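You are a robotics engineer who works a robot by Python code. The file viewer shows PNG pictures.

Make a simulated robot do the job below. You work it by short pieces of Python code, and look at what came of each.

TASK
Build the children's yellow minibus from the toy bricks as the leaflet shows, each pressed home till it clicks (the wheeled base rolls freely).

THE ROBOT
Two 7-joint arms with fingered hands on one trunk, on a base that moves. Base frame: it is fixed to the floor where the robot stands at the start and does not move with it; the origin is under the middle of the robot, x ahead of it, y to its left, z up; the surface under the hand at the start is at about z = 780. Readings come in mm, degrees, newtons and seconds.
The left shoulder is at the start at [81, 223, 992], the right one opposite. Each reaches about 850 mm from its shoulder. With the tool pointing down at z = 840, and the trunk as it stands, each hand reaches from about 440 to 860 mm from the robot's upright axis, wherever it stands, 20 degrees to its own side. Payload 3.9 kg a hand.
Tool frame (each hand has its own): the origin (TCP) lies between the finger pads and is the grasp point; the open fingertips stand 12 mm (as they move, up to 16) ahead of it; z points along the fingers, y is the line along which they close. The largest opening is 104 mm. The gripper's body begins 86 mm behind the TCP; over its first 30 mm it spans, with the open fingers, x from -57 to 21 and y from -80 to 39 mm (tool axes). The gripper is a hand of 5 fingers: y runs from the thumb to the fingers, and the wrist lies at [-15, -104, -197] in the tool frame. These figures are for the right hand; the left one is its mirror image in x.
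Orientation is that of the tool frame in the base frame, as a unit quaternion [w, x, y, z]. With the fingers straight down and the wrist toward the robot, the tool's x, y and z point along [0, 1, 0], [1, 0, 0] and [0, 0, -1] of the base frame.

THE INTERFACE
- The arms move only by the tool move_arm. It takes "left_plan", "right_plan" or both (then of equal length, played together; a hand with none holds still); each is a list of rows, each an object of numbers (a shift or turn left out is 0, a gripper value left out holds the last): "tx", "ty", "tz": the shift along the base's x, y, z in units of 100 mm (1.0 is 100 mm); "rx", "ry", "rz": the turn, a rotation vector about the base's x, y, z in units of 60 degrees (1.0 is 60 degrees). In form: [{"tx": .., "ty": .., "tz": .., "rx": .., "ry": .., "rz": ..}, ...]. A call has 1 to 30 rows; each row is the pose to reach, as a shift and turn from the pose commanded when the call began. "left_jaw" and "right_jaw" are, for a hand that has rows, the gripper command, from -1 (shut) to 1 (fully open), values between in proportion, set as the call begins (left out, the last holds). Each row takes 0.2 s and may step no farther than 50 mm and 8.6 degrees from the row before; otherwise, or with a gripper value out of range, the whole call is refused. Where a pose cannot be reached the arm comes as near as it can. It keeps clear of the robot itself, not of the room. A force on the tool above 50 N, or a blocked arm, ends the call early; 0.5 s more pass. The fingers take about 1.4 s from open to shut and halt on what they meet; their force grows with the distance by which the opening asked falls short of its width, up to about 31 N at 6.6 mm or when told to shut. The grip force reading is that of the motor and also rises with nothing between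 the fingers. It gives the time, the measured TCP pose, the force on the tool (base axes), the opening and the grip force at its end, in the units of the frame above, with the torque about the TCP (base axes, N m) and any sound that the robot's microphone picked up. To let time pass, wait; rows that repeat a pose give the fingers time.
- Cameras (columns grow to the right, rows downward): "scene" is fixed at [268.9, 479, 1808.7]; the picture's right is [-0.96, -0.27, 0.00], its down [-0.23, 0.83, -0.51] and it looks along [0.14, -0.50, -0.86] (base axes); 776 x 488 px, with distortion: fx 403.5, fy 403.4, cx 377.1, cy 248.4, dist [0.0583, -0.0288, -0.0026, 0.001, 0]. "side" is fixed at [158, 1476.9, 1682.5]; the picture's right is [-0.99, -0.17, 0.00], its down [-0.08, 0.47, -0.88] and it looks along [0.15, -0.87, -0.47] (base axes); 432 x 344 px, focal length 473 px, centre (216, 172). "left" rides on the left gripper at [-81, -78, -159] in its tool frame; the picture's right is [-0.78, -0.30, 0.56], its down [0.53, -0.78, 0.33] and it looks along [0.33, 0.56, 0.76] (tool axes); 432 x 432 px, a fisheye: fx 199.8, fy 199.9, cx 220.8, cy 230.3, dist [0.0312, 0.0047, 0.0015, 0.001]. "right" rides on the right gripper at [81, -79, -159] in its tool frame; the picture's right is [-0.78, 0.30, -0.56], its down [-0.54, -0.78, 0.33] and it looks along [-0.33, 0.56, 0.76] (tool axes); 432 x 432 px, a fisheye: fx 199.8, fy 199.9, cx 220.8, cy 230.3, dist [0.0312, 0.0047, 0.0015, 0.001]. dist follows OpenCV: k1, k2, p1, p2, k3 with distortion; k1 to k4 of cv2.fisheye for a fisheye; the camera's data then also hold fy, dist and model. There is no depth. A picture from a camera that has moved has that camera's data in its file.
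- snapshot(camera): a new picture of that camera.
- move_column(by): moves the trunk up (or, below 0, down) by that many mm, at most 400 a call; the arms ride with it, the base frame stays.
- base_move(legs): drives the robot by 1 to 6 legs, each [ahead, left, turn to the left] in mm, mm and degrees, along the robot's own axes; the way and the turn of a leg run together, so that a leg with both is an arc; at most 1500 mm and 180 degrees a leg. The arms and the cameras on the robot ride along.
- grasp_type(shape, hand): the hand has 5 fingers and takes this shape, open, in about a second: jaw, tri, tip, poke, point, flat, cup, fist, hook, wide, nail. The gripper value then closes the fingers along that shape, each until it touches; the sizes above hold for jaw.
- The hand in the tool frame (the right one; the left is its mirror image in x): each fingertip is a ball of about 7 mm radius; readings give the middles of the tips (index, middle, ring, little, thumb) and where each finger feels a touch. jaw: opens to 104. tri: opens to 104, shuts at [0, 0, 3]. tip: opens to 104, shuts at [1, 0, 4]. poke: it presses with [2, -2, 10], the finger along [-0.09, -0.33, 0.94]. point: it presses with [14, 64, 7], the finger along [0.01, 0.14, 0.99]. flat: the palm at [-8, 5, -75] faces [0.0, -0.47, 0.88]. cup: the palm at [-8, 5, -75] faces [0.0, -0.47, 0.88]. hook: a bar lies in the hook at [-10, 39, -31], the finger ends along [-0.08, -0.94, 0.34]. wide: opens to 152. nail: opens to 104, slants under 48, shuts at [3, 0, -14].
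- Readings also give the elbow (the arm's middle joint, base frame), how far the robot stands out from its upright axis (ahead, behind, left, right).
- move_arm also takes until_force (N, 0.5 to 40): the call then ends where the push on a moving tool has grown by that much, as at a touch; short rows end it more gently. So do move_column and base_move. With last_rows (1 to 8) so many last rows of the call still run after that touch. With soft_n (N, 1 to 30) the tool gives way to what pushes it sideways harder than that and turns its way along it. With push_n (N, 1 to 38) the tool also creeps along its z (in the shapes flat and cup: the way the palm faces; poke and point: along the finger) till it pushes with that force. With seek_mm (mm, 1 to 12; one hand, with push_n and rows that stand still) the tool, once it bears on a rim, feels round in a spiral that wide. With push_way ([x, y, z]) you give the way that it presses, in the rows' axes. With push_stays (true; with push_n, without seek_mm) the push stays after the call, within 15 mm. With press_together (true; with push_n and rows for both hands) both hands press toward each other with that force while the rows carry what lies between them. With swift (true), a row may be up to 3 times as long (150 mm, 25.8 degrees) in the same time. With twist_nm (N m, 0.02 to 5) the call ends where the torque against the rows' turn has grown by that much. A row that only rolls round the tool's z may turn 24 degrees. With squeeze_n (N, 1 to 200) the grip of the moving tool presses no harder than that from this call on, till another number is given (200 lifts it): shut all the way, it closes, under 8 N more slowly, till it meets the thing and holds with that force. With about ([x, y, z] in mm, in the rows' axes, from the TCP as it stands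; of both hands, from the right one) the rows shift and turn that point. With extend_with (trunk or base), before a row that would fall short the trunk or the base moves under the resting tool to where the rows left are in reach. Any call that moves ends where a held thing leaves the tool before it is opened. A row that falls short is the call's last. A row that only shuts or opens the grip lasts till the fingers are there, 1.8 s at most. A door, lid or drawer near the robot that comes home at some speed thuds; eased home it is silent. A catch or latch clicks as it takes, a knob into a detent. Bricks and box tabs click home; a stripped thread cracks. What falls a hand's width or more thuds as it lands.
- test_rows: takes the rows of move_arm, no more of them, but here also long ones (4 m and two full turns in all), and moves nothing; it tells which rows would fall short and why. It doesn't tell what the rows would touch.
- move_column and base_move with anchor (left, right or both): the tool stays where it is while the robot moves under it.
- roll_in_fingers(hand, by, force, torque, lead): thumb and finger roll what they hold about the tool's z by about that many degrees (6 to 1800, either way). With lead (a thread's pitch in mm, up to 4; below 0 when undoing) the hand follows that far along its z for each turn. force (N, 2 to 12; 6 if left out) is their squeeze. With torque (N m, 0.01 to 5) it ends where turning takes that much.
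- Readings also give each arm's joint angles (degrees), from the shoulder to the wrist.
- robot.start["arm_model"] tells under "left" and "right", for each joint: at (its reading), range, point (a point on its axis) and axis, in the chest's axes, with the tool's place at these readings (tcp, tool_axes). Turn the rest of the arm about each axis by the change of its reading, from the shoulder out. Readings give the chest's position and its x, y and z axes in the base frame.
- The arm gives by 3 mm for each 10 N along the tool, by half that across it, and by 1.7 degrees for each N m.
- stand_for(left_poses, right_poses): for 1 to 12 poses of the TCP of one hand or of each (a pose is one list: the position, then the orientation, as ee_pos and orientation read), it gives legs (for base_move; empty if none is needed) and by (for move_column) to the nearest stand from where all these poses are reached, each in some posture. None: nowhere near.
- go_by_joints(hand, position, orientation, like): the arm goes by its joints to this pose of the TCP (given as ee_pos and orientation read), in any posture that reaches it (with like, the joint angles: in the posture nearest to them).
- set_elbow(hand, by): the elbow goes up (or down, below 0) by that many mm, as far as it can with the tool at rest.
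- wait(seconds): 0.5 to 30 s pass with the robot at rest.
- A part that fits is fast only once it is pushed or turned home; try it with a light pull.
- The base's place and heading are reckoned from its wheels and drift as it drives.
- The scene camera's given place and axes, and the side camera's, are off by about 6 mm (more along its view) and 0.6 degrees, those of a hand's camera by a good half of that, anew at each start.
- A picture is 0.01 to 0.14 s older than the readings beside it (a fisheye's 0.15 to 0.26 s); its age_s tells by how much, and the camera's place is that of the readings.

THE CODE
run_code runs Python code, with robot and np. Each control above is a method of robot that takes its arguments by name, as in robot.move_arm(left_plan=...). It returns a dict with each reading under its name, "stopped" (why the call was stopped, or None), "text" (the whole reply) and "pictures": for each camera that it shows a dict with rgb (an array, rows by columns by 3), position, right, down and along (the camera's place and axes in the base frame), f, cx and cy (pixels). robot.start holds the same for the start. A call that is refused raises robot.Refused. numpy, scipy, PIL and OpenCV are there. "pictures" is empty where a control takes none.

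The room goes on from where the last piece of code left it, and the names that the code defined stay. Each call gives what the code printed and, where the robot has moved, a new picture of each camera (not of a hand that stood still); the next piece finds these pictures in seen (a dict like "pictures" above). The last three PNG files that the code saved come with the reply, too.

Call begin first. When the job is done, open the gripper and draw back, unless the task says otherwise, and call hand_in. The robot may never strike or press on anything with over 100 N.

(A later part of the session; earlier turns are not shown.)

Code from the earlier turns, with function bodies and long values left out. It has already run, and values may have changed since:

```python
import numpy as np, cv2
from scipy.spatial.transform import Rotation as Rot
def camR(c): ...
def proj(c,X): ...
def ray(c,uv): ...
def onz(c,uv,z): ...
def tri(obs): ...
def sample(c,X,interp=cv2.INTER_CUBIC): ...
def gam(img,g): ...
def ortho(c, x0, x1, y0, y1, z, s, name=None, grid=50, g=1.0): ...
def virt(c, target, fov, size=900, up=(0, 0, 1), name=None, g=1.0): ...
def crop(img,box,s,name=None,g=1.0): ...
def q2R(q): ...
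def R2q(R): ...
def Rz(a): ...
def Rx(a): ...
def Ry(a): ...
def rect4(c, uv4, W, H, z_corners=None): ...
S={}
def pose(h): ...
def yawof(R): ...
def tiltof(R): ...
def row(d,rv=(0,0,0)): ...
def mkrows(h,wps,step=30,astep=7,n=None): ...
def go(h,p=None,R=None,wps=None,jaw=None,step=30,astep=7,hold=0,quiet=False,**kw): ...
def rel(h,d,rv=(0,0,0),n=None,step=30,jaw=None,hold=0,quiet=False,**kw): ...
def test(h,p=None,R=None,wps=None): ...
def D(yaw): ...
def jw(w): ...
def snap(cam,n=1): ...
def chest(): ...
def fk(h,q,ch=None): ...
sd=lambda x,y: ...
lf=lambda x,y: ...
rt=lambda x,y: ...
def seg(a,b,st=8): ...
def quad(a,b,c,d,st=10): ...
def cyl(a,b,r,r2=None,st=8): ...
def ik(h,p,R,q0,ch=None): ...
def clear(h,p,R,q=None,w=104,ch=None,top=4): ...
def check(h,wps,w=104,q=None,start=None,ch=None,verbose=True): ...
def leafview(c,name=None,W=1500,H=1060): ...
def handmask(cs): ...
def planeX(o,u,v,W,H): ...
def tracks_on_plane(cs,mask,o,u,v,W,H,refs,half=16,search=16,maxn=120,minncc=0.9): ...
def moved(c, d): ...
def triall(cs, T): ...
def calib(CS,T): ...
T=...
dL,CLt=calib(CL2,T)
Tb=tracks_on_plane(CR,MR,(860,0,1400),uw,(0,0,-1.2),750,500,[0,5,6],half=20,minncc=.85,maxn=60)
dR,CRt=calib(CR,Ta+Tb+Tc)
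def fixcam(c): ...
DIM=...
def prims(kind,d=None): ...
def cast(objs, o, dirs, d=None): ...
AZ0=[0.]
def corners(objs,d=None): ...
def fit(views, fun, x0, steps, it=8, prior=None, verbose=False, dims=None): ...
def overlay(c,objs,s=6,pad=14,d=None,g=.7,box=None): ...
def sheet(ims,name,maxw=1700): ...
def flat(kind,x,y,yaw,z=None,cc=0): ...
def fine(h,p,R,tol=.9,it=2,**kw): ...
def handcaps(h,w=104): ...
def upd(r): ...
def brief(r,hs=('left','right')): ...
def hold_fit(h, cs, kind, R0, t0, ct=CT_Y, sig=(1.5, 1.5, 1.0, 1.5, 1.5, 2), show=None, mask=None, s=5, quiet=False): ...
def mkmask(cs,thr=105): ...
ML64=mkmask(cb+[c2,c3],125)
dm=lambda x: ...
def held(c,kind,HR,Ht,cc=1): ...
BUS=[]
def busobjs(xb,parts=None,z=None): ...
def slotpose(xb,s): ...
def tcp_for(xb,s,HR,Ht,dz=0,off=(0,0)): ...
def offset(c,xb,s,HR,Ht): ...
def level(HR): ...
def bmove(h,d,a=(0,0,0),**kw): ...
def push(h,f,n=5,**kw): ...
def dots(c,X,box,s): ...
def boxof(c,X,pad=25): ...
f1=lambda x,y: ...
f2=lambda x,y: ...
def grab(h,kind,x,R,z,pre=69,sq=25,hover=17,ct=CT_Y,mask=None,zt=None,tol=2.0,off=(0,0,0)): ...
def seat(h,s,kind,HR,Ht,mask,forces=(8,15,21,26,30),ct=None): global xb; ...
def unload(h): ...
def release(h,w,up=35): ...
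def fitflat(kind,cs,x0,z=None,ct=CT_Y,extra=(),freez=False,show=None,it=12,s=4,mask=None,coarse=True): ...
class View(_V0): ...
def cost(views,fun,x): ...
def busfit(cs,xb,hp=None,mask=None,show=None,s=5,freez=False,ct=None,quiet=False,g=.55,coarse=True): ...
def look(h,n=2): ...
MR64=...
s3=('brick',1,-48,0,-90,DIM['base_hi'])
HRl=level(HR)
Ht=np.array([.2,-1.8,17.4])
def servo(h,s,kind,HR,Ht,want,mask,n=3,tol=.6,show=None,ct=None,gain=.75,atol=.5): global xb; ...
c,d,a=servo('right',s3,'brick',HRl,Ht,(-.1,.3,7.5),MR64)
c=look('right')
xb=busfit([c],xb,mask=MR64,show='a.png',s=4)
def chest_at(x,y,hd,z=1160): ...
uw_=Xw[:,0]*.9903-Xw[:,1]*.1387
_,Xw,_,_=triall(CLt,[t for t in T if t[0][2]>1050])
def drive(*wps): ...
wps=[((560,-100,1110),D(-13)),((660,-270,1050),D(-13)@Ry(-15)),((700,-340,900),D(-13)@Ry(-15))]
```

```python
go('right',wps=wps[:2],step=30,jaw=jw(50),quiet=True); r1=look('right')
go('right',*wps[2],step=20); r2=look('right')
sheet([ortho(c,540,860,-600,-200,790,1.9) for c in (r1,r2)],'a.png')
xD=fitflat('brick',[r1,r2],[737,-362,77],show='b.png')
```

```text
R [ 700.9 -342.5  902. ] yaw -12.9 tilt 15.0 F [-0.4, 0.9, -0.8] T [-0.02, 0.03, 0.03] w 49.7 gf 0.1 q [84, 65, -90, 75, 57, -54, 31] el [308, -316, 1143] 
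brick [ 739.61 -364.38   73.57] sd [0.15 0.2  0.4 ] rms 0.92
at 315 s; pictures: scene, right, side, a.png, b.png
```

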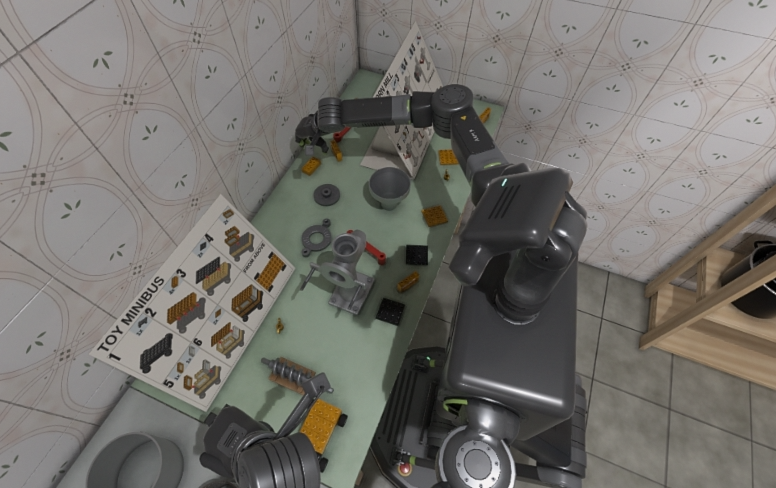

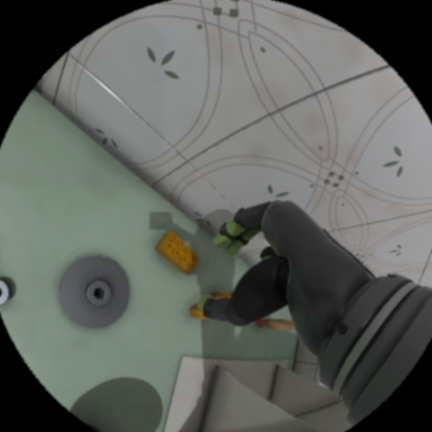

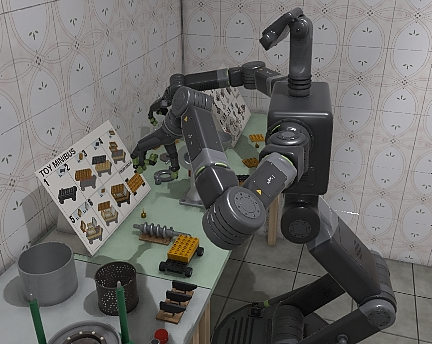

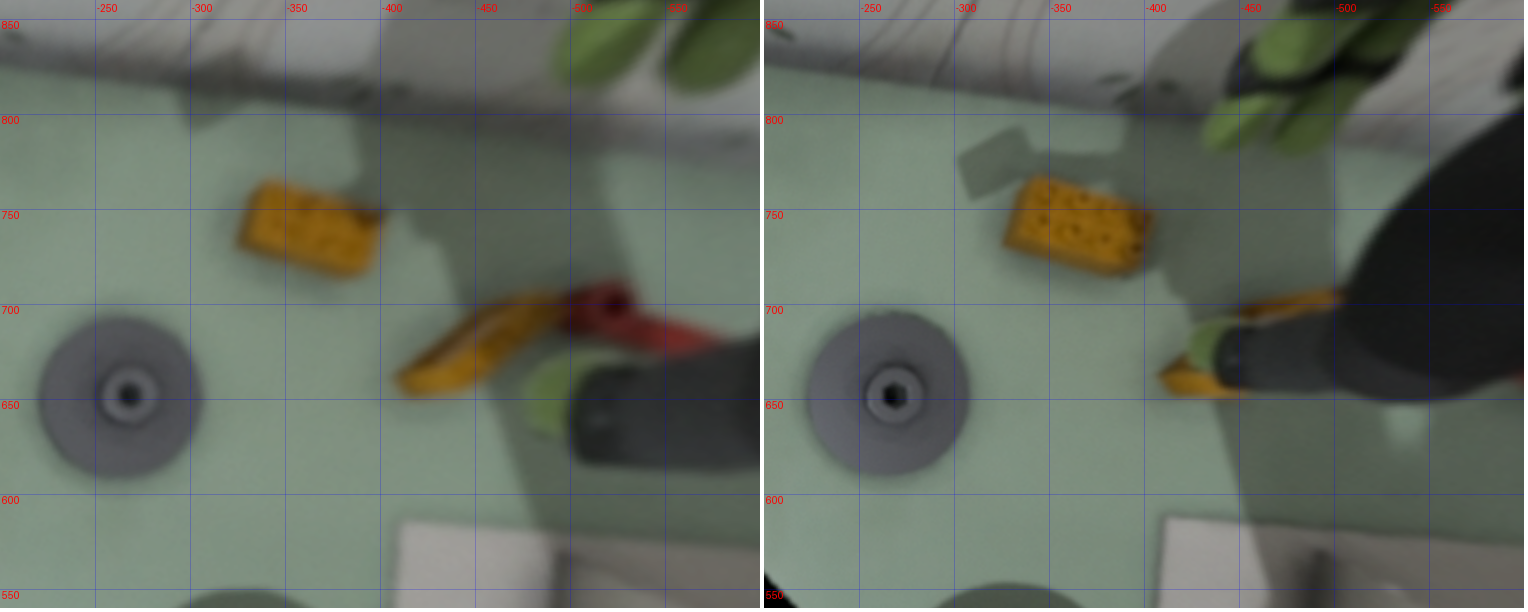

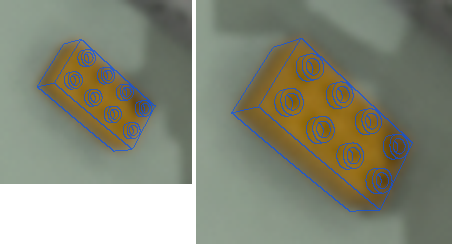

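```python
RDk=D(xD[2]-90)@Ry(-10)
check('right',[((xD[0],xD[1],830),RDk),((xD[0],xD[1],797),RDk)],w=48)
go('right',(xD[0]-4,xD[1],835),RDk,step=12,until_force=4,jaw=jw(48)); r3=look('right')
xD=fitflat('brick',[r2,r3],xD)
g=grab('right','brick',xD,D(xD[2]-90)@Ry(-10),797,pre=37,sq=15,hover=20)
if g:
    R0,t0=g; HRd,Htd=g
    go('right',wps=[((xD[0]-5,xD[1],830),None),((700,-330,910),None)],step=15)
```

```text
to [ 739.61 -364.38  830.  ] err 0 q [76, 54, -89, 51, 66, -42, 23] el [355, -280, 1108] [('wall', ('idx', 7)), ('disc', ('thumb', 59)), ('millleaf', ('fore', 63))]
to [ 739.61 -364.38  797.  ] err 0 q [73, 51, -89, 47, 67, -38, 23] el [362, -271, 1092] [('wall', ('idx', 8)), ('disc', ('thumb2', 45)), ('millleaf', ('fore', 66))]
R [ 734.3 -364.3  835. ] yaw -16.5 tilt 10.1 F [0.8, -0.1, 0.0] T [0.01, 0.03, 0.02] w 48.5 gf 0.0 q [76, 56, -88, 55, 64, -43, 26] el [347, -288, 1114] 
brick [ 739.25 -364.62   73.97] sd [0.1  0.13 0.28] rms 1.01
before closing [ 739.03 -365.75   73.91] in tool [ 2.2  -1.85 16.67] rms 1.25
R [ 741.4 -365.2  796.4] yaw -16.0 tilt 9.9 F [0.26, 0.07, 0.04] T [0.03, -0.03, 0.03] w 26.1 gf 15.3 q [74, 52, -92, 48, 68, -37, 23] el [363, -274, 1091] touch [[7.9, 16.1, 4.2], [-9.5, 16.2, 2.5], None, None, [0.0, -15.7, 2.4]]
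R [ 699.2 -329.7  911.1] yaw -16.1 tilt 9.9 F [-0.1, -0.4, -0.5] T [0.03, 0.0, 0.0] w 24.7 gf 15.0 q [88, 66, -92, 78, 60, -55, 35] el [306, -321, 1145] touch [[7.6, 15.8, 3.6], [-9.3, 16.1, 4.0], None, None, [-1.7, -16.1, 2.5]]
at 329 s; pictures: scene, right, side
```

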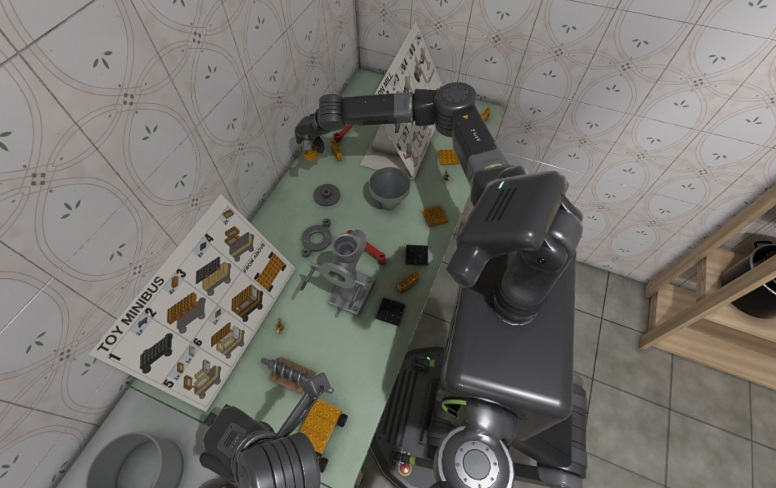

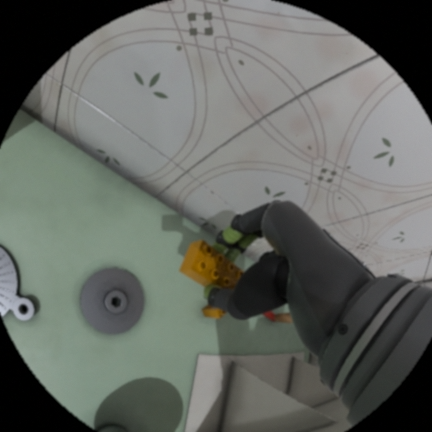

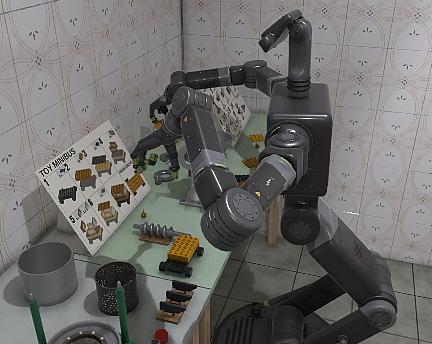

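```python
wps=[((660,-270,1050),None),((550,-100,1120),None)]
check('right',wps,w=32)
go('right',wps=wps,step=30,quiet=True)
drive((-50,200,0),(-60,300,-8))
RS=D(40)@Ry(-10)
wps=[((300,150,1100),D(15)@Ry(-10)),((330,250,950),RS),((375,255,830),RS),((375,255,796),RS)]
check('right',wps,w=48); print(test('right',wps=wps))
```

```text
to [ 660. -270. 1050.] err 0 q [102, 69, -86, 93, 64, -78, 37] el [287, -326, 1184] [('wall', ('palm', 71)), ('millleaf', ('wrist', 119)), ('disc', ('thumb', 131))]
to [ 550. -100. 1120.] err 0 q [112, 62, -81, 123, 73, -105, 66] el [317, -306, 1223] [('mill', ('thumb', 125)), ('wall', ('palm', 128)), ('millleaf', ('lit', 188))]
L [ 315.8  517.9 1110. ] yaw -19.2 tilt 0.3 F [-0.5, 0.6, 0.5] T [-0.01, 0.0, -0.01] w 76.8 gf 0.0 q [88, 76, -49, 136, 88, -91, 47] el [125, 816, 1173] 
R [ 312.4  -44.6 1122.2] yaw -23.8 tilt 10.1 F [1.0, -0.3, -0.9] T [0.0, -0.02, 0.02] w 24.8 gf 14.8 q [110, 61, -79, 123, 72, -106, 67] el [59, -222, 1222] touch [[8.3, 16.2, 4.6], [-9.6, 16.6, 3.5], None, None, [-1.3, -16.4, 2.7]]
[-60.8, 297.9, -7.9]
to [ 300.  150. 1100.] err 0 q [107, 40, -76, 130, 76, -93, 62] el [150, -152, 1238] [('mill', ('idx', 123)), ('bar', ('mid', 304)), ('hopper', ('mid', 314))]
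to [330. 250. 950.] err 0 q [89, 29, -90, 124, 52, -72, 49] el [201, -103, 1150] [('mill', ('mid', 96)), ('auger', ('idx', 142)), ('nut1', ('mid', 280))]
to [375. 255. 830.] err 0 q [77, 25, -98, 108, 38, -59, 47] el [200, -84, 1083] [('auger', ('idx', 32)), ('mill', ('wrist', 66)), ('nut1', ('lit', 200))]
to [375. 255. 796.] err 0 q [73, 25, -100, 105, 34, -56, 47] el [196, -79, 1063] [('auger', ('mid', 22)), ('mill', ('wrist', 72)), ('nut1', ('lit', 188))]
every row is in reach
right fingertips at the last pose, as now bent (base frame): [[385.0, 272.0, 790.0], [396.0, 259.0, 792.0], [380.0, 240.0, 863.0], [386.0, 231.0, 870.0], [359.0, 239.0, 792.0]]
at 337 s; pictures: scene, right, left, side
```

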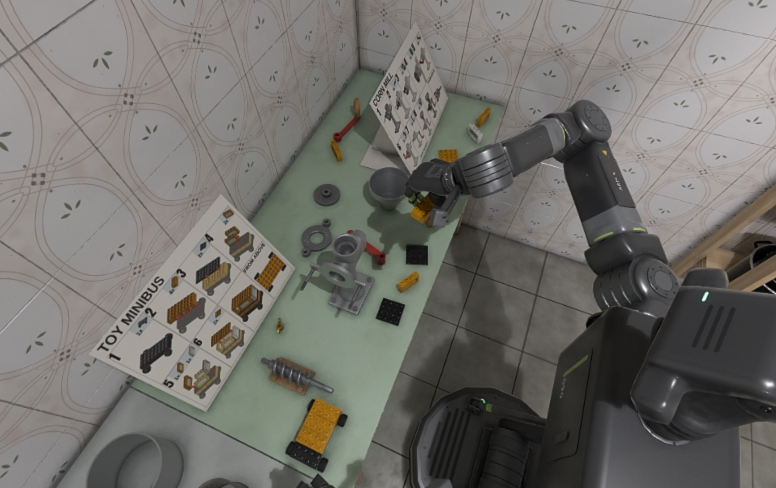

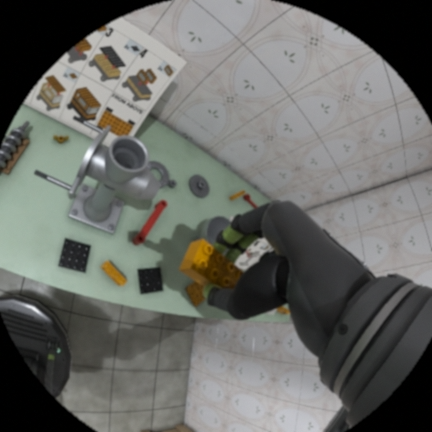

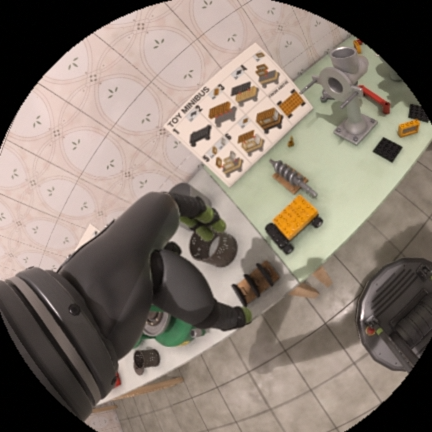

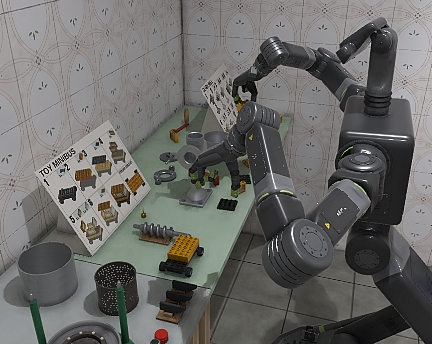

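```python
c=look('left'); print(xb); xb=busfit([c],xb)
go('right',wps=wps[:2],step=30,quiet=True)
go('right',(375,255,812),RS,step=15,quiet=True)
r=rel('right',(0,0,-20),n=14,until_force=2)
rel('right',(0,0,0),n=1,jaw=jw(46),quiet=True); rel('right',(0,0,35),step=7,quiet=True)
go('right',wps=[((330,250,950),RS),((270,80,1050),D(10))],step=30,quiet=True)
wl=[((370,400,1000),D(-40)),((380,300,880),D(-50))]
check('left',wl,w=78)
go('left',wps=wl,step=25,jaw=jw(78)); l1=look('left')
xD=fitflat('brick',[l1],[375,255,130],show='a.png')
```

```text
[438.33 404.12  81.37]
bus [438.33 408.04  81.75] sd [0.06 0.06 0.07] rms 2.43
R [376.1 253.6 795.3] yaw 39.9 tilt 10.0 F [-0.2, -0.2, 0.5] T [-0.02, -0.01, 0.0] w 24.8 gf 15.2 q [73, 25, -100, 106, 33, -57, 47] el [199, -83, 1063] touch [[8.1, 16.2, 3.1], [-8.6, 15.9, 4.0], None, None, [-1.1, -16.9, 2.7]]
   stopped in row 13 (right hand): the force on the tool changed by as much as was asked; the commanded pose now lies on the row's line, as far along as the tool got
to [ 370.  400. 1000.] err 0 q [75, 57, -63, 127, 68, -75, 36] el [209, 756, 1116] [('auger', ('idx', 178)), ('other', ('thumb', 184)), ('press', ('upper', 193))]
to [380. 300. 880.] err 0 q [65, 40, -74, 115, 51, -65, 32] el [248, 681, 1049] [('auger', ('mid', 58)), ('mill', ('idx', 88)), ('other', ('fore', 176))]
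L [382.6 300.5 879.9] yaw -50.0 tilt 0.2 F [-0.5, -0.5, 0.2] T [0.0, 0.02, 0.0] w 76.8 gf 0.0 q [64, 41, -73, 116, 51, -65, 32] el [252, 682, 1050] 
brick [375.86 254.53 130.11] sd [0.06 0.06 0.13] rms 1.35
at 357 s; pictures: scene, right, left, side, a.png
```

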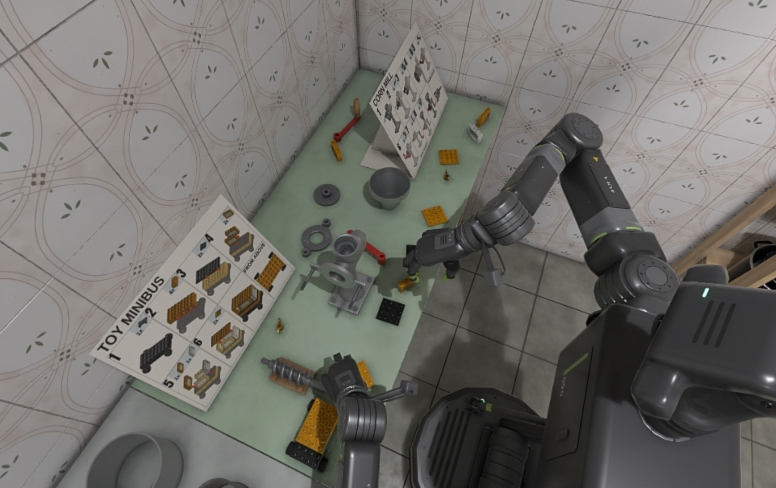

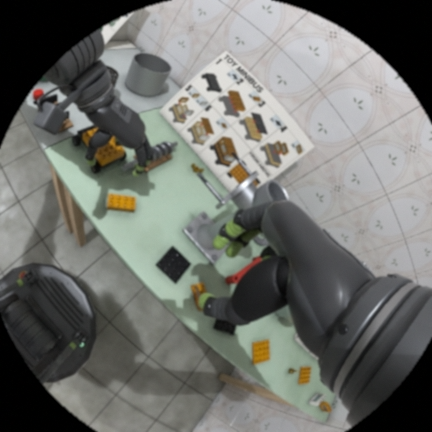

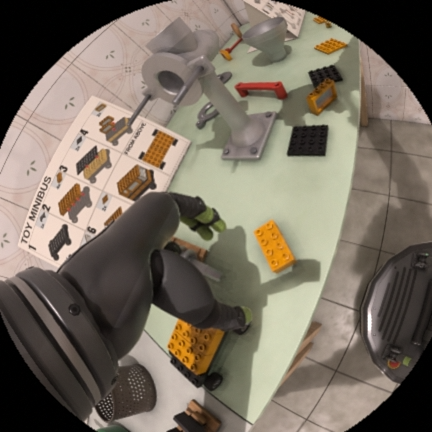

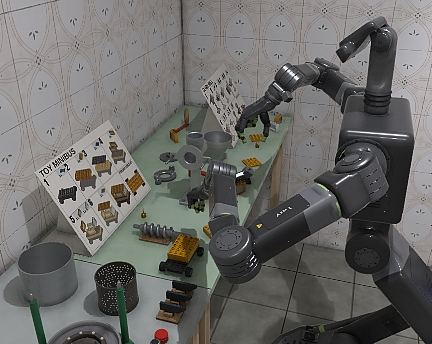

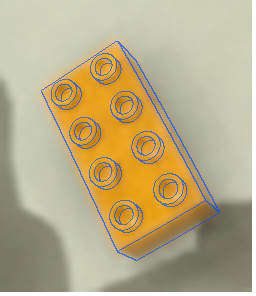

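```python
go('left',(xD[0],xD[1]+3,835),D(xD[2]-180),step=12,quiet=True); l2=look('left')
xD=fitflat('brick',[l1,l2],xD,mask=ML64)
g=grab('left','brick',xD,D(xD[2]-180),795.5,mask=ML64)
if g:
    R0,t0=g
    go('left',(xD[0],xD[1],850),None,step=12,quiet=True); hs=[look('left')]
    go('left',(400,330,900),D(-25),step=20,astep=5,quiet=True); hs.append(look('left'))
    go('left',(445,470,890),D(-8),step=20,astep=5,quiet=True); hs.append(look('left'))
    HR,Ht=hold_fit('left',hs,'brick',level(R0),t0*[1,0,1]+[0,-.9,0],mask=ML64,sig=(1.5,.5,.3,1,1.5,.6))
    xb=busfit(hs[2:],xb,hp=('brick',HR,Ht),mask=ML64)
    s4=('brick',1,48,0,90,DIM['base_hi']); HRl=level(HR)
    p,R=tcp_for(xb,s4,HRl,Ht,dz=36,off=(3,0)); print(p,yawof(R),clear('left',p-[0,0,36],R,w=78))
    go('left',p,R,step=10,quiet=True)
    c,d,a=servo('left',s4,'brick',HRl,Ht,(2.5,0,33),ML64,n=1)
    if abs(d[0]-2.5)<1.6 and abs(d[1])<3:
        r=rel('left',(0,0,-(d[2]-10)),step=3,until_force=3,quiet=True)
        c,d,a=servo('left',s4,'brick',HRl,Ht,(.2,.4,8),ML64,show='a.png')
```

```text
brick [376.41 254.87 130.12] sd [0.05 0.06 0.12] rms 1.55
before closing [376.16 255.21 130.28] in tool [-0.3   0.49 16.71] rms 1.27
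L [375.8 255.4 794.6] yaw -50.0 tilt 0.5 F [0.09, -0.09, -0.03] T [-0.01, -0.04, -0.01] w 52.5 gf 24.7 q [57, 32, -78, 107, 38, -59, 35] el [247, 641, 1002] touch [[-8.4, 31.6, 4.0], [8.5, 31.8, 4.4], None, None, [0.1, -31.5, 3.0]]
in hand t [ 0.51 -0.46 17.15] up [  0.08  -0.27 -57.3 ] x axis angle -90.02 sd [0.09 0.14 0.17 0.27 0.22 0.14] rms 1.33
bus [439.92 407.02  81.65] sd [0.02 0.02 0.03] rms 2.53
[447.72 456.91 863.25] -8.364486015000724 [('other', 'lit', 48), ('auger', 'idx', 106), ('press', 'lit', 169), ('busleaf', 'mid', 205)]
bus [438.76 407.16  81.69] rms 2.47 offset along,across,up [ 4.22 -1.96 33.92] turn [0.14 0.12 0.06]
bus [438.08 408.47  81.65] rms 2.50 offset along,across,up [ 2.19 -0.45 32.12] turn [0.12 0.15 0.07]
bus [437.58 407.43  81.6 ] rms 2.42 offset along,across,up [ 1.92 -0.03  9.8 ] turn [0.16 0.13 0.16]
bus [437.54 406.01  81.56] rms 2.42 offset along,across,up [2.26 0.41 8.88] turn [0.14 0.11 0.11]
bus [437.95 405.93  81.65] rms 2.38 offset along,across,up [ 1.15 -0.05  7.65] turn [0.09 0.15 0.09]
bus [437.94 405.93  81.63] rms 2.42 offset along,across,up [ 1.21 -0.06  7.66] turn [0.08 0.15 0.12]
at 385 s; pictures: scene, left, side, a.png
```

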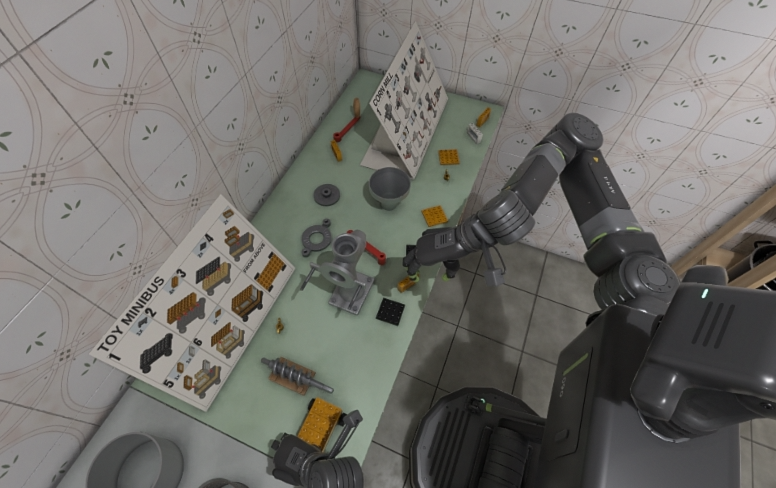

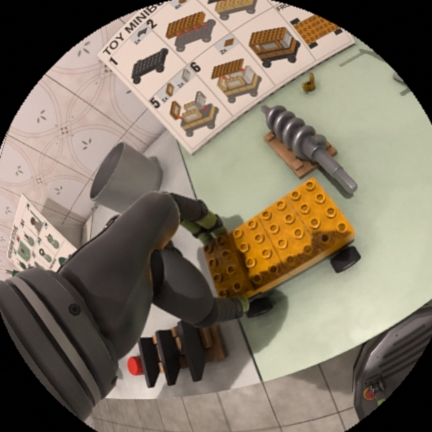

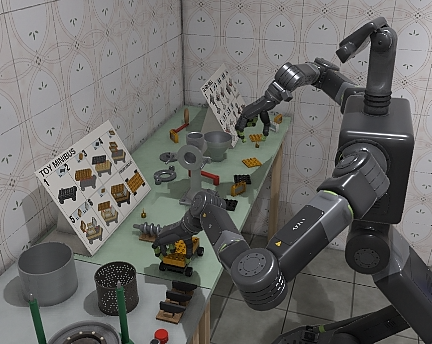

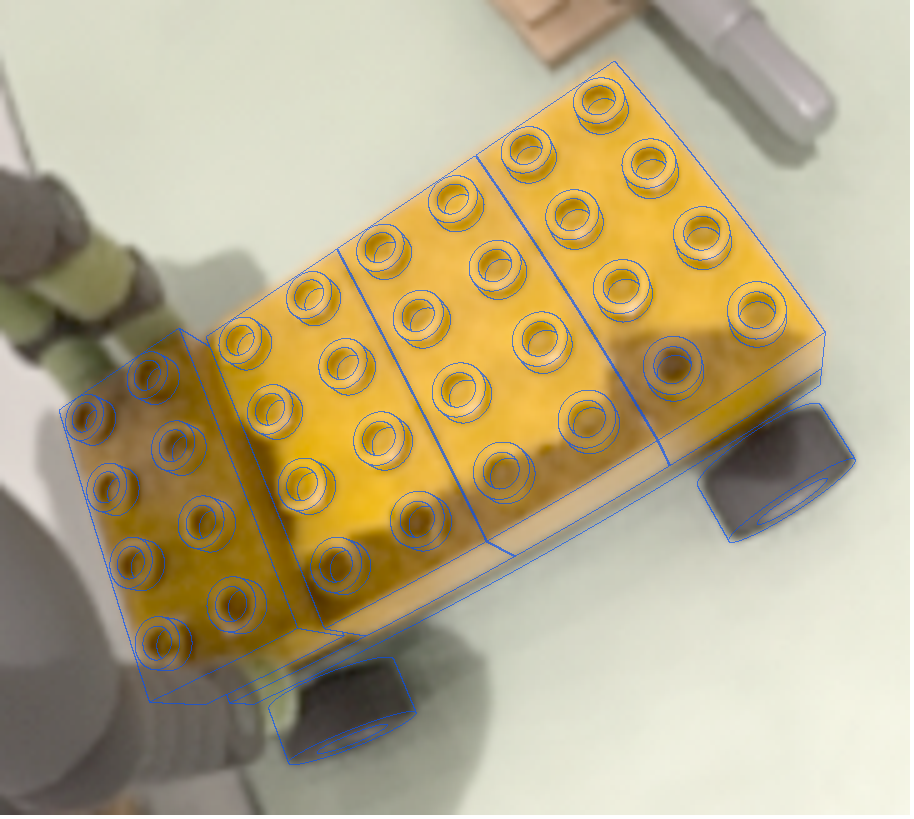

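```python
bmove('left',(-1.5,.3,0),n=4,quiet=True)
c,d,a=servo('left',s4,'brick',HRl,Ht,(.2,.4,8),ML64,n=0)
a_,b_=hold_fit('left',[c],'brick',HRl,Ht,mask=ML64,sig=(1,1,.2,.5,1,.6)); offset(c,xb,s4,a_,b_)
```

```text
bus [437.93 404.81  81.7 ] rms 2.42 offset along,across,up [1.15 0.   9.24] turn [0.15 0.1  0.09]
in hand t [-0.31 -0.71 17.14] up [ -0.47  -0.29 -57.3 ] x axis angle -90.34 sd [0.24 0.2  0.19 0.38 0.58 0.29] rms 1.76
offset along,across,up [0.33 0.25 9.25] turn [-0.14 -0.37  0.41]
at 387 s; pictures: scene, side
```

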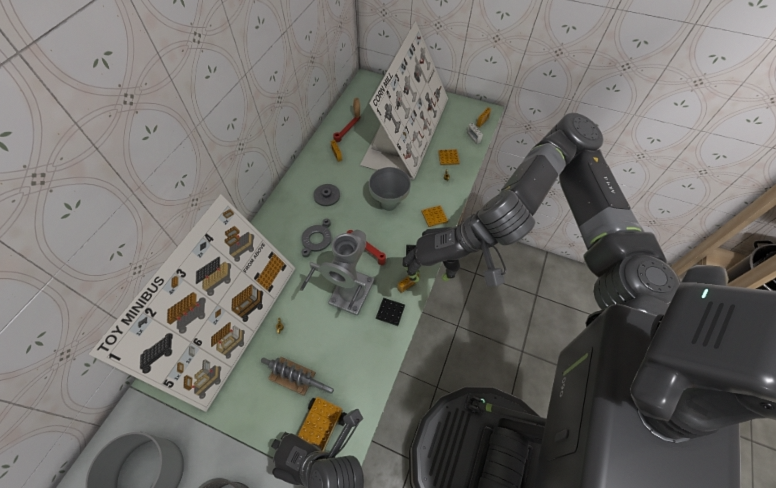

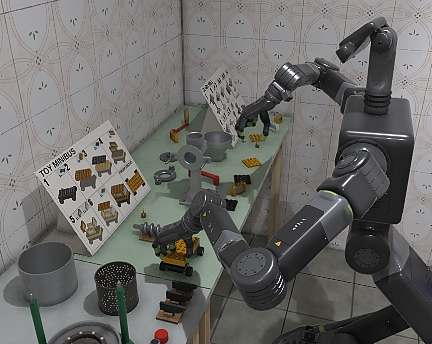

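```python
Ht=np.array([-.4,-.7,17.1])
ok=seat('left',s4,'brick',HRl,Ht,ML64)
if ok:
    BUS.append(s4); release('left',78)
    c=look('left'); xb=busfit([c],xb,mask=ML64,show='a.png',s=4)
```

```text
L [443.6 452.3 832.2] yaw -8.4 tilt 0.1 F [0.5, 0.0, 0.8] T [0.01, 0.01, 0.06] w 51.3 gf 24.7 q [53, 54, -67, 114, 34, -69, 61] el [192, 744, 1042] touch [[-8.3, 32.1, 3.9], [9.1, 30.7, 4.4], None, None, [-0.1, -32.1, 3.2]]
   stopped in row 10 (left hand): the force on the tool changed by as much as was asked; the commanded pose now lies on the row's line, as far along as the tool got
offset along,across,up [0.76 1.34 5.03] turn [0.1  0.18 0.08]
push 8 [444.1 451.4 831.9] F [0.09, 0.07, 5.76] [-0.3, -0.6, 8.7] T [-0.01, -0.03, -0.03] w 51.5 [[-9.2, 32.1, 3.9], [9.1, 31.3, 3.7], None, None, [-0.2, -32.4, 3.7]] []
push 15 [443.8 452.2 830.6] F [-0.65, -0.05, 12.47] [-0.4, -0.6, 14.6] T [0.03, 0.06, 0.01] w 51.5 [[-9.0, 31.0, 4.4], [8.4, 31.6, 3.8], None, None, [0.1, -31.7, 3.3]] []
push 21 [444.7 450.4 830.8] F [-1.91, 0.37, 18.49] [-0.8, 0.0, 20.5] T [0.03, 0.12, 0.05] w 51.8 [[-9.1, 31.4, 4.7], [9.9, 31.4, 4.5], None, None, [-0.6, -33.4, 2.4]] []
push 26 [445.2 449.9 830.3] F [-2.46, 0.43, 24.09] [-4.7, 0.1, 26.1] T [0.03, 0.2, 0.01] w 51.8 [[-8.1, 30.2, 4.3], [8.8, 29.6, 3.5], None, None, [0.0, -32.4, 3.1]] []
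push 30 [445.9 448.6 829. ] F [-2.86, 0.36, 28.06] [-3.6, 0.0, 28.7] T [-0.01, 0.13, 0.03] w 51.8 [[-9.6, 29.9, 3.6], [9.7, 29.7, 2.3], None, None, [0.5, -34.2, 2.8]] []
offset along,across,up [ 0.41 -1.    0.84] turn [-1.14  0.35  0.05]
at 396 s; pictures: scene, left, side, a.png
```

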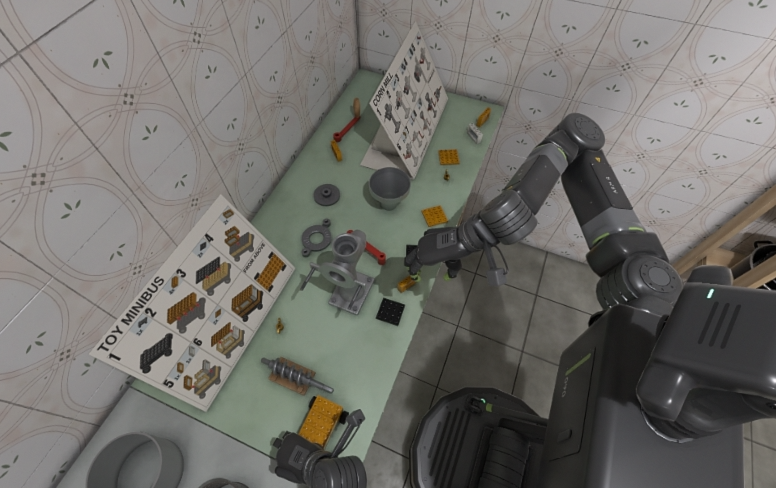

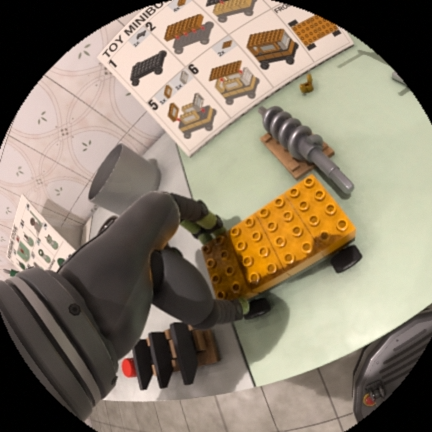

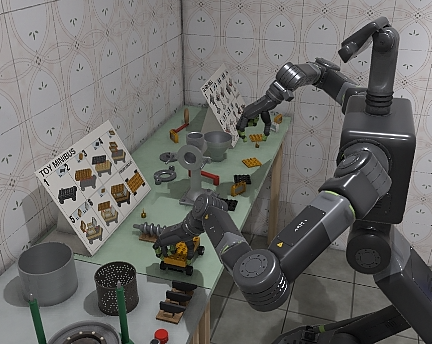

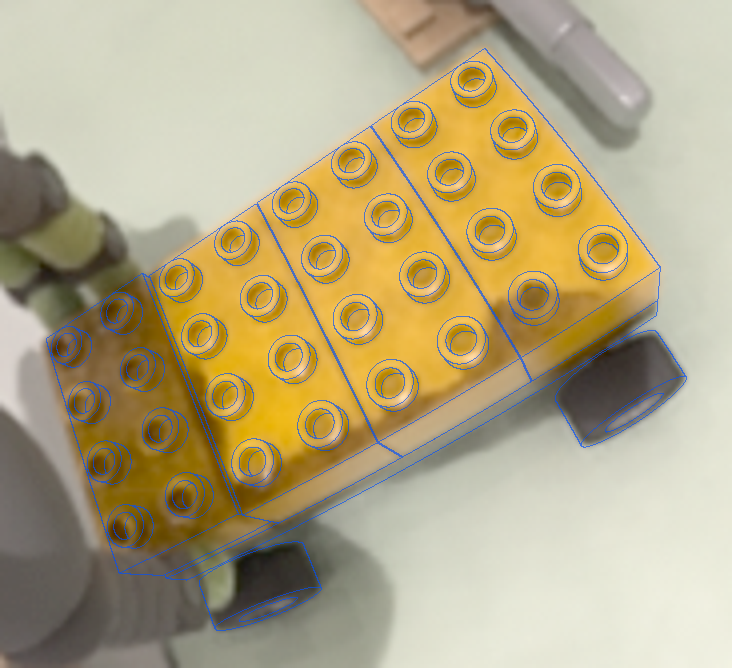

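```python
for f in(31,34):
    r=push('left',f,n=8)
    if 'click' in r['text']: break
c=look('left'); xb=busfit([c],xb,hp=('brick',HRl,Ht),mask=ML64,show='a.png',s=4); offset(c,xb,s4,HRl,Ht)
a_,b_=hold_fit('left',[c],'brick',HRl,Ht,mask=ML64,sig=(1,1,1.5,1.5,1.5,.6)); offset(c,xb,s4,a_,b_)
```

```text
push 31 [445.8 448.5 829. ] F [-2.6, 0.45, 30.27] [-2.7, 1.1, 29.9] T [0.03, 0.11, 0.01] w 51.8 [[-8.5, 29.9, 4.3], [9.0, 30.4, 2.9], None, None, [0.2, -33.8, 3.1]] []
push 34 [446.2 449.9 823.2] F [-2.78, 0.21, 31.78] [-3.1, 0.3, 31.9] T [-0.04, 0.1, -0.03] w 52.0 [[-8.8, 30.0, 4.1], [9.3, 29.6, 3.1], None, None, [0.1, -34.0, 3.2]] []
bus [438.11 401.62  81.66] sd [0.03 0.02 0.03] rms 2.31
offset along,across,up [ 0.29 -0.88 -6.49] turn [-0.99  0.33  0.01]
in hand t [-0.78 -1.22 17.42] up [  2.38  -0.96 -57.24] x axis angle -90.52 sd [0.46 0.58 0.91 1.01 0.86 0.44] rms 1.59
offset along,across,up [-0.1  -0.37 -6.82] turn [-1.94  2.71  0.48]
at 400 s; pictures: scene, left, side, a.png
```

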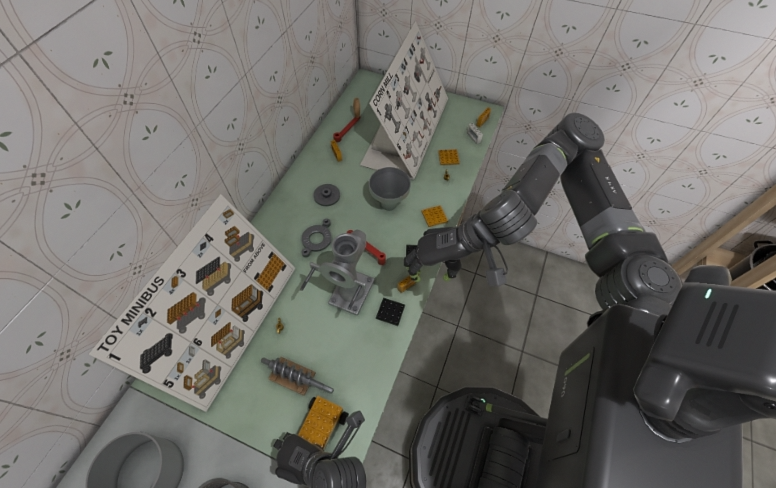

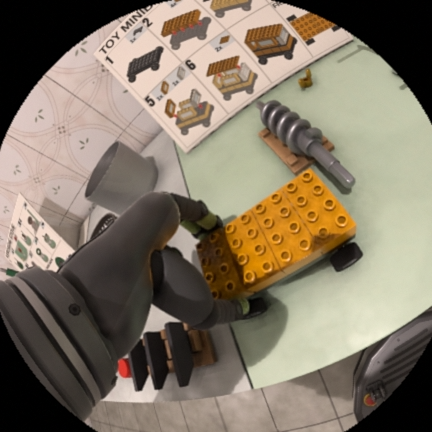

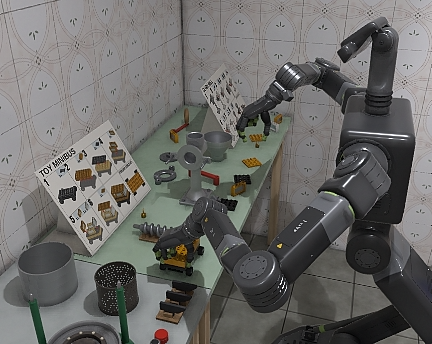

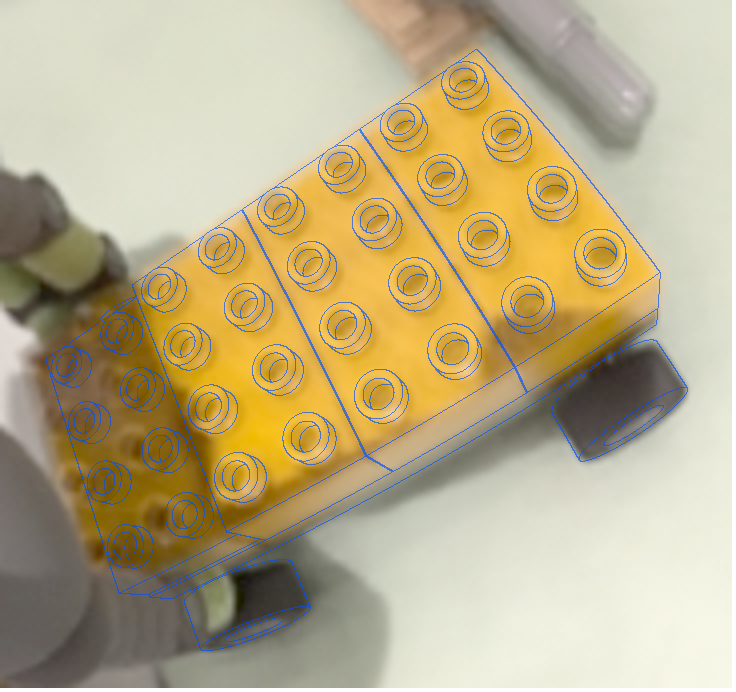

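```python
unload('left')
rel('left',(0,0,0),n=1,jaw=jw(78)); rel('left',(0,0,40),step=7,quiet=True)
v1=look('left')
go('left',(440,490,870),D(-45),step=15,astep=6,quiet=True); v2=look('left')
go('left',(470,440,870),D(-80),step=15,astep=6,quiet=True); v3=look('left')
def partfit(cs,xb,s,mask=None,show=None,ct=None,z0=0,sc=4,sig=(3,3,5,4,4,4)):
    AZ0[0]=np.radians(xb[2])
    def fun(x,i):
        o=busobjs(x[:3]); R,t=slotpose(x[:3],s); Rb=Rz(x[2])
        return o+[(s[0],s[1]+6,Rb@Rot.from_rotvec(x[6:],degrees=True).as_matrix()@Rb.T@R,t+Rb@x[3:6])]
    x0=np.r_[xb,0,0,z0,0,0,0]; V=[View(c,fun(x0,0),mask=mask,ct=ct) for c in cs]
    x=fit(V,fun,x0,[.4,.4,.5,.4,.4,.5,1,1,.8],it=12,prior=(x0,[5,5,5,*sig]))
    print('bus',x[:3],'part offset',x[3:6],'turn',x[6:],'sd',fit.sd[3:],'rms %.2f'%fit.rms)
    if show: sheet([overlay(c,fun(x,0),s=sc,pad=6,g=.7) for c in cs],show)
    return x
xb=busfit([v1,v2,v3],xb,mask=ML64)
x=partfit([v1,v2,v3],xb,s4,mask=ML64,show='a.png',z0=3)
```

```text
load 22.5 z 819.2; load 10.8 z 820.0; load 6.2 z 821.0; 
L [444.9 453.4 819.6] yaw -8.4 tilt 0.1 F [0.36, 0.14, 1.21] T [0.04, -0.01, 0.01] w 77.4 gf 0.2 q [52, 53, -67, 113, 32, -68, 61] el [188, 745, 1037] 
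bus [438.06 404.18  81.6 ] sd [0.01 0.01 0.02] rms 2.75
bus [438.05 404.21  81.59] part offset [0.68 2.77 4.21] turn [-1.11  0.17  0.2 ] sd [0.05 0.05 0.07 0.1  0.14 0.05] rms 2.58
at 413 s; pictures: scene, left, side, a.png
```

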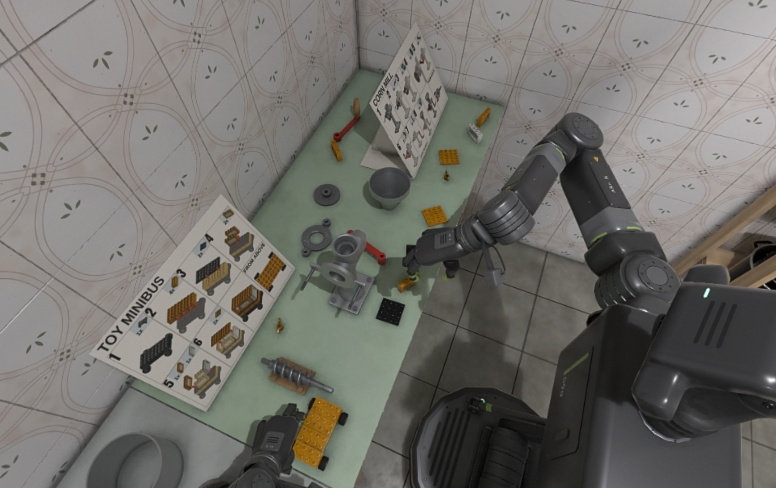

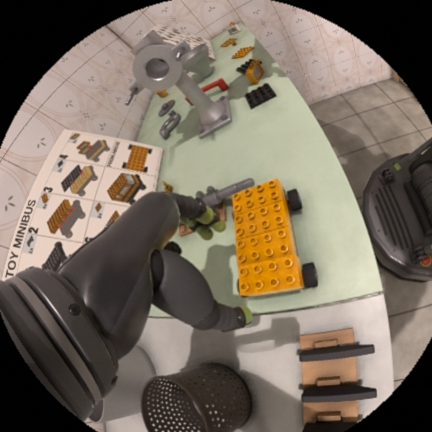

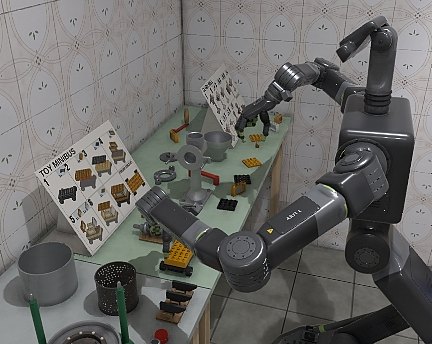

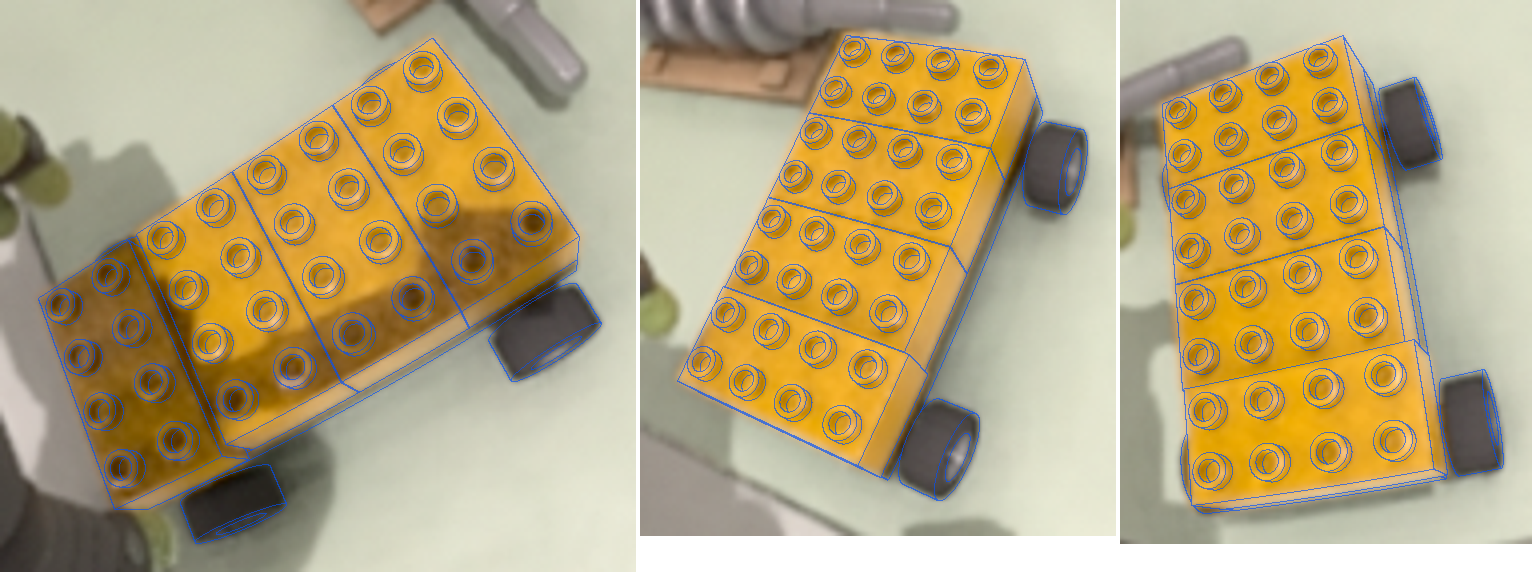

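```python
xb=x[:3]; Rw,tw=slotpose(xb,s4); tw=tw+Rz(xb[2])@x[3:6]; xq=np.array([tw[0],tw[1],xb[2]+90+x[8]])
go('left',(xq[0],xq[1],870),D(xq[2]-180),step=15,astep=6,quiet=True)
g=grab('left','brick',xq,D(xq[2]-180),tw[2]+17,mask=ML64,zt=tw[2],sq=200)
if g:
    R0,t0=g
    rel('left',(0,0,5),n=2,quiet=True); bmove('left',(2,0,0),n=2,quiet=True); rel('left',(0,0,35),step=6,quiet=True); hs=[look('left')]
    bmove('left',(15,0,10),n=3,quiet=True); hs.append(look('left'))
    bmove('left',(10,-25,0),n=3); hs.append(look('left'))
    HR,Ht=hold_fit('left',hs,'brick',level(R0),t0*[1,0,1]+[0,-.9,0],mask=ML64,sig=(1.5,.5,.3,1,1.5,.6),show='a.png')
    for c in hs: hold_fit('left',[c],'brick',level(R0),t0*[1,0,1]+[0,-.9,0],mask=ML64,sig=(1.5,.5,.3,1,1.5,.6))
```

```text
before closing [441.2  452.85 172.28] in tool [-1.57  0.77 15.4 ] rms 1.78
L [441.1 454.9 831.3] yaw -8.3 tilt 0.3 F [0.21, -0.1, 0.77] T [-0.01, 0.01, 0.05] w 50.1 gf 31.1 q [54, 54, -69, 114, 34, -69, 62] el [192, 746, 1046] touch [[-9.4, 31.8, 4.1], [8.8, 31.7, 4.3], None, None, [0.2, -31.5, 2.8]]
L [468.9 477.4 881.2] yaw -8.3 tilt 0.3 F [-0.7, -1.1, 0.1] T [-0.01, 0.03, -0.02] w 50.4 gf 30.9 q [60, 57, -66, 112, 43, -70, 55] el [194, 754, 1069] touch [[-8.5, 30.4, 4.4], [9.6, 32.6, 4.7], None, None, [0.1, -32.0, 3.2]]
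in hand t [-0.98 -0.87 16.32] up [ -1.4   -0.38 -57.28] x axis angle -89.40 sd [0.08 0.14 0.17 0.25 0.19 0.12] rms 1.45
in hand t [-1.4  -1.22 15.77] up [ -0.75   0.01 -57.3 ] x axis angle -89.57 sd [0.12 0.19 0.22 0.38 0.3  0.18] rms 1.69
in hand t [-1.04 -1.11 15.95] up [ -1.63  -0.15 -57.28] x axis angle -89.56 sd [0.11 0.18 0.21 0.37 0.32 0.18] rms 1.39
in hand t [-1.2  -1.04 15.78] up [ -1.33  -0.43 -57.28] x axis angle -89.50 sd [0.15 0.21 0.23 0.42 0.4  0.23] rms 1.23
at 429 s; pictures: scene, left, side, a.png
```

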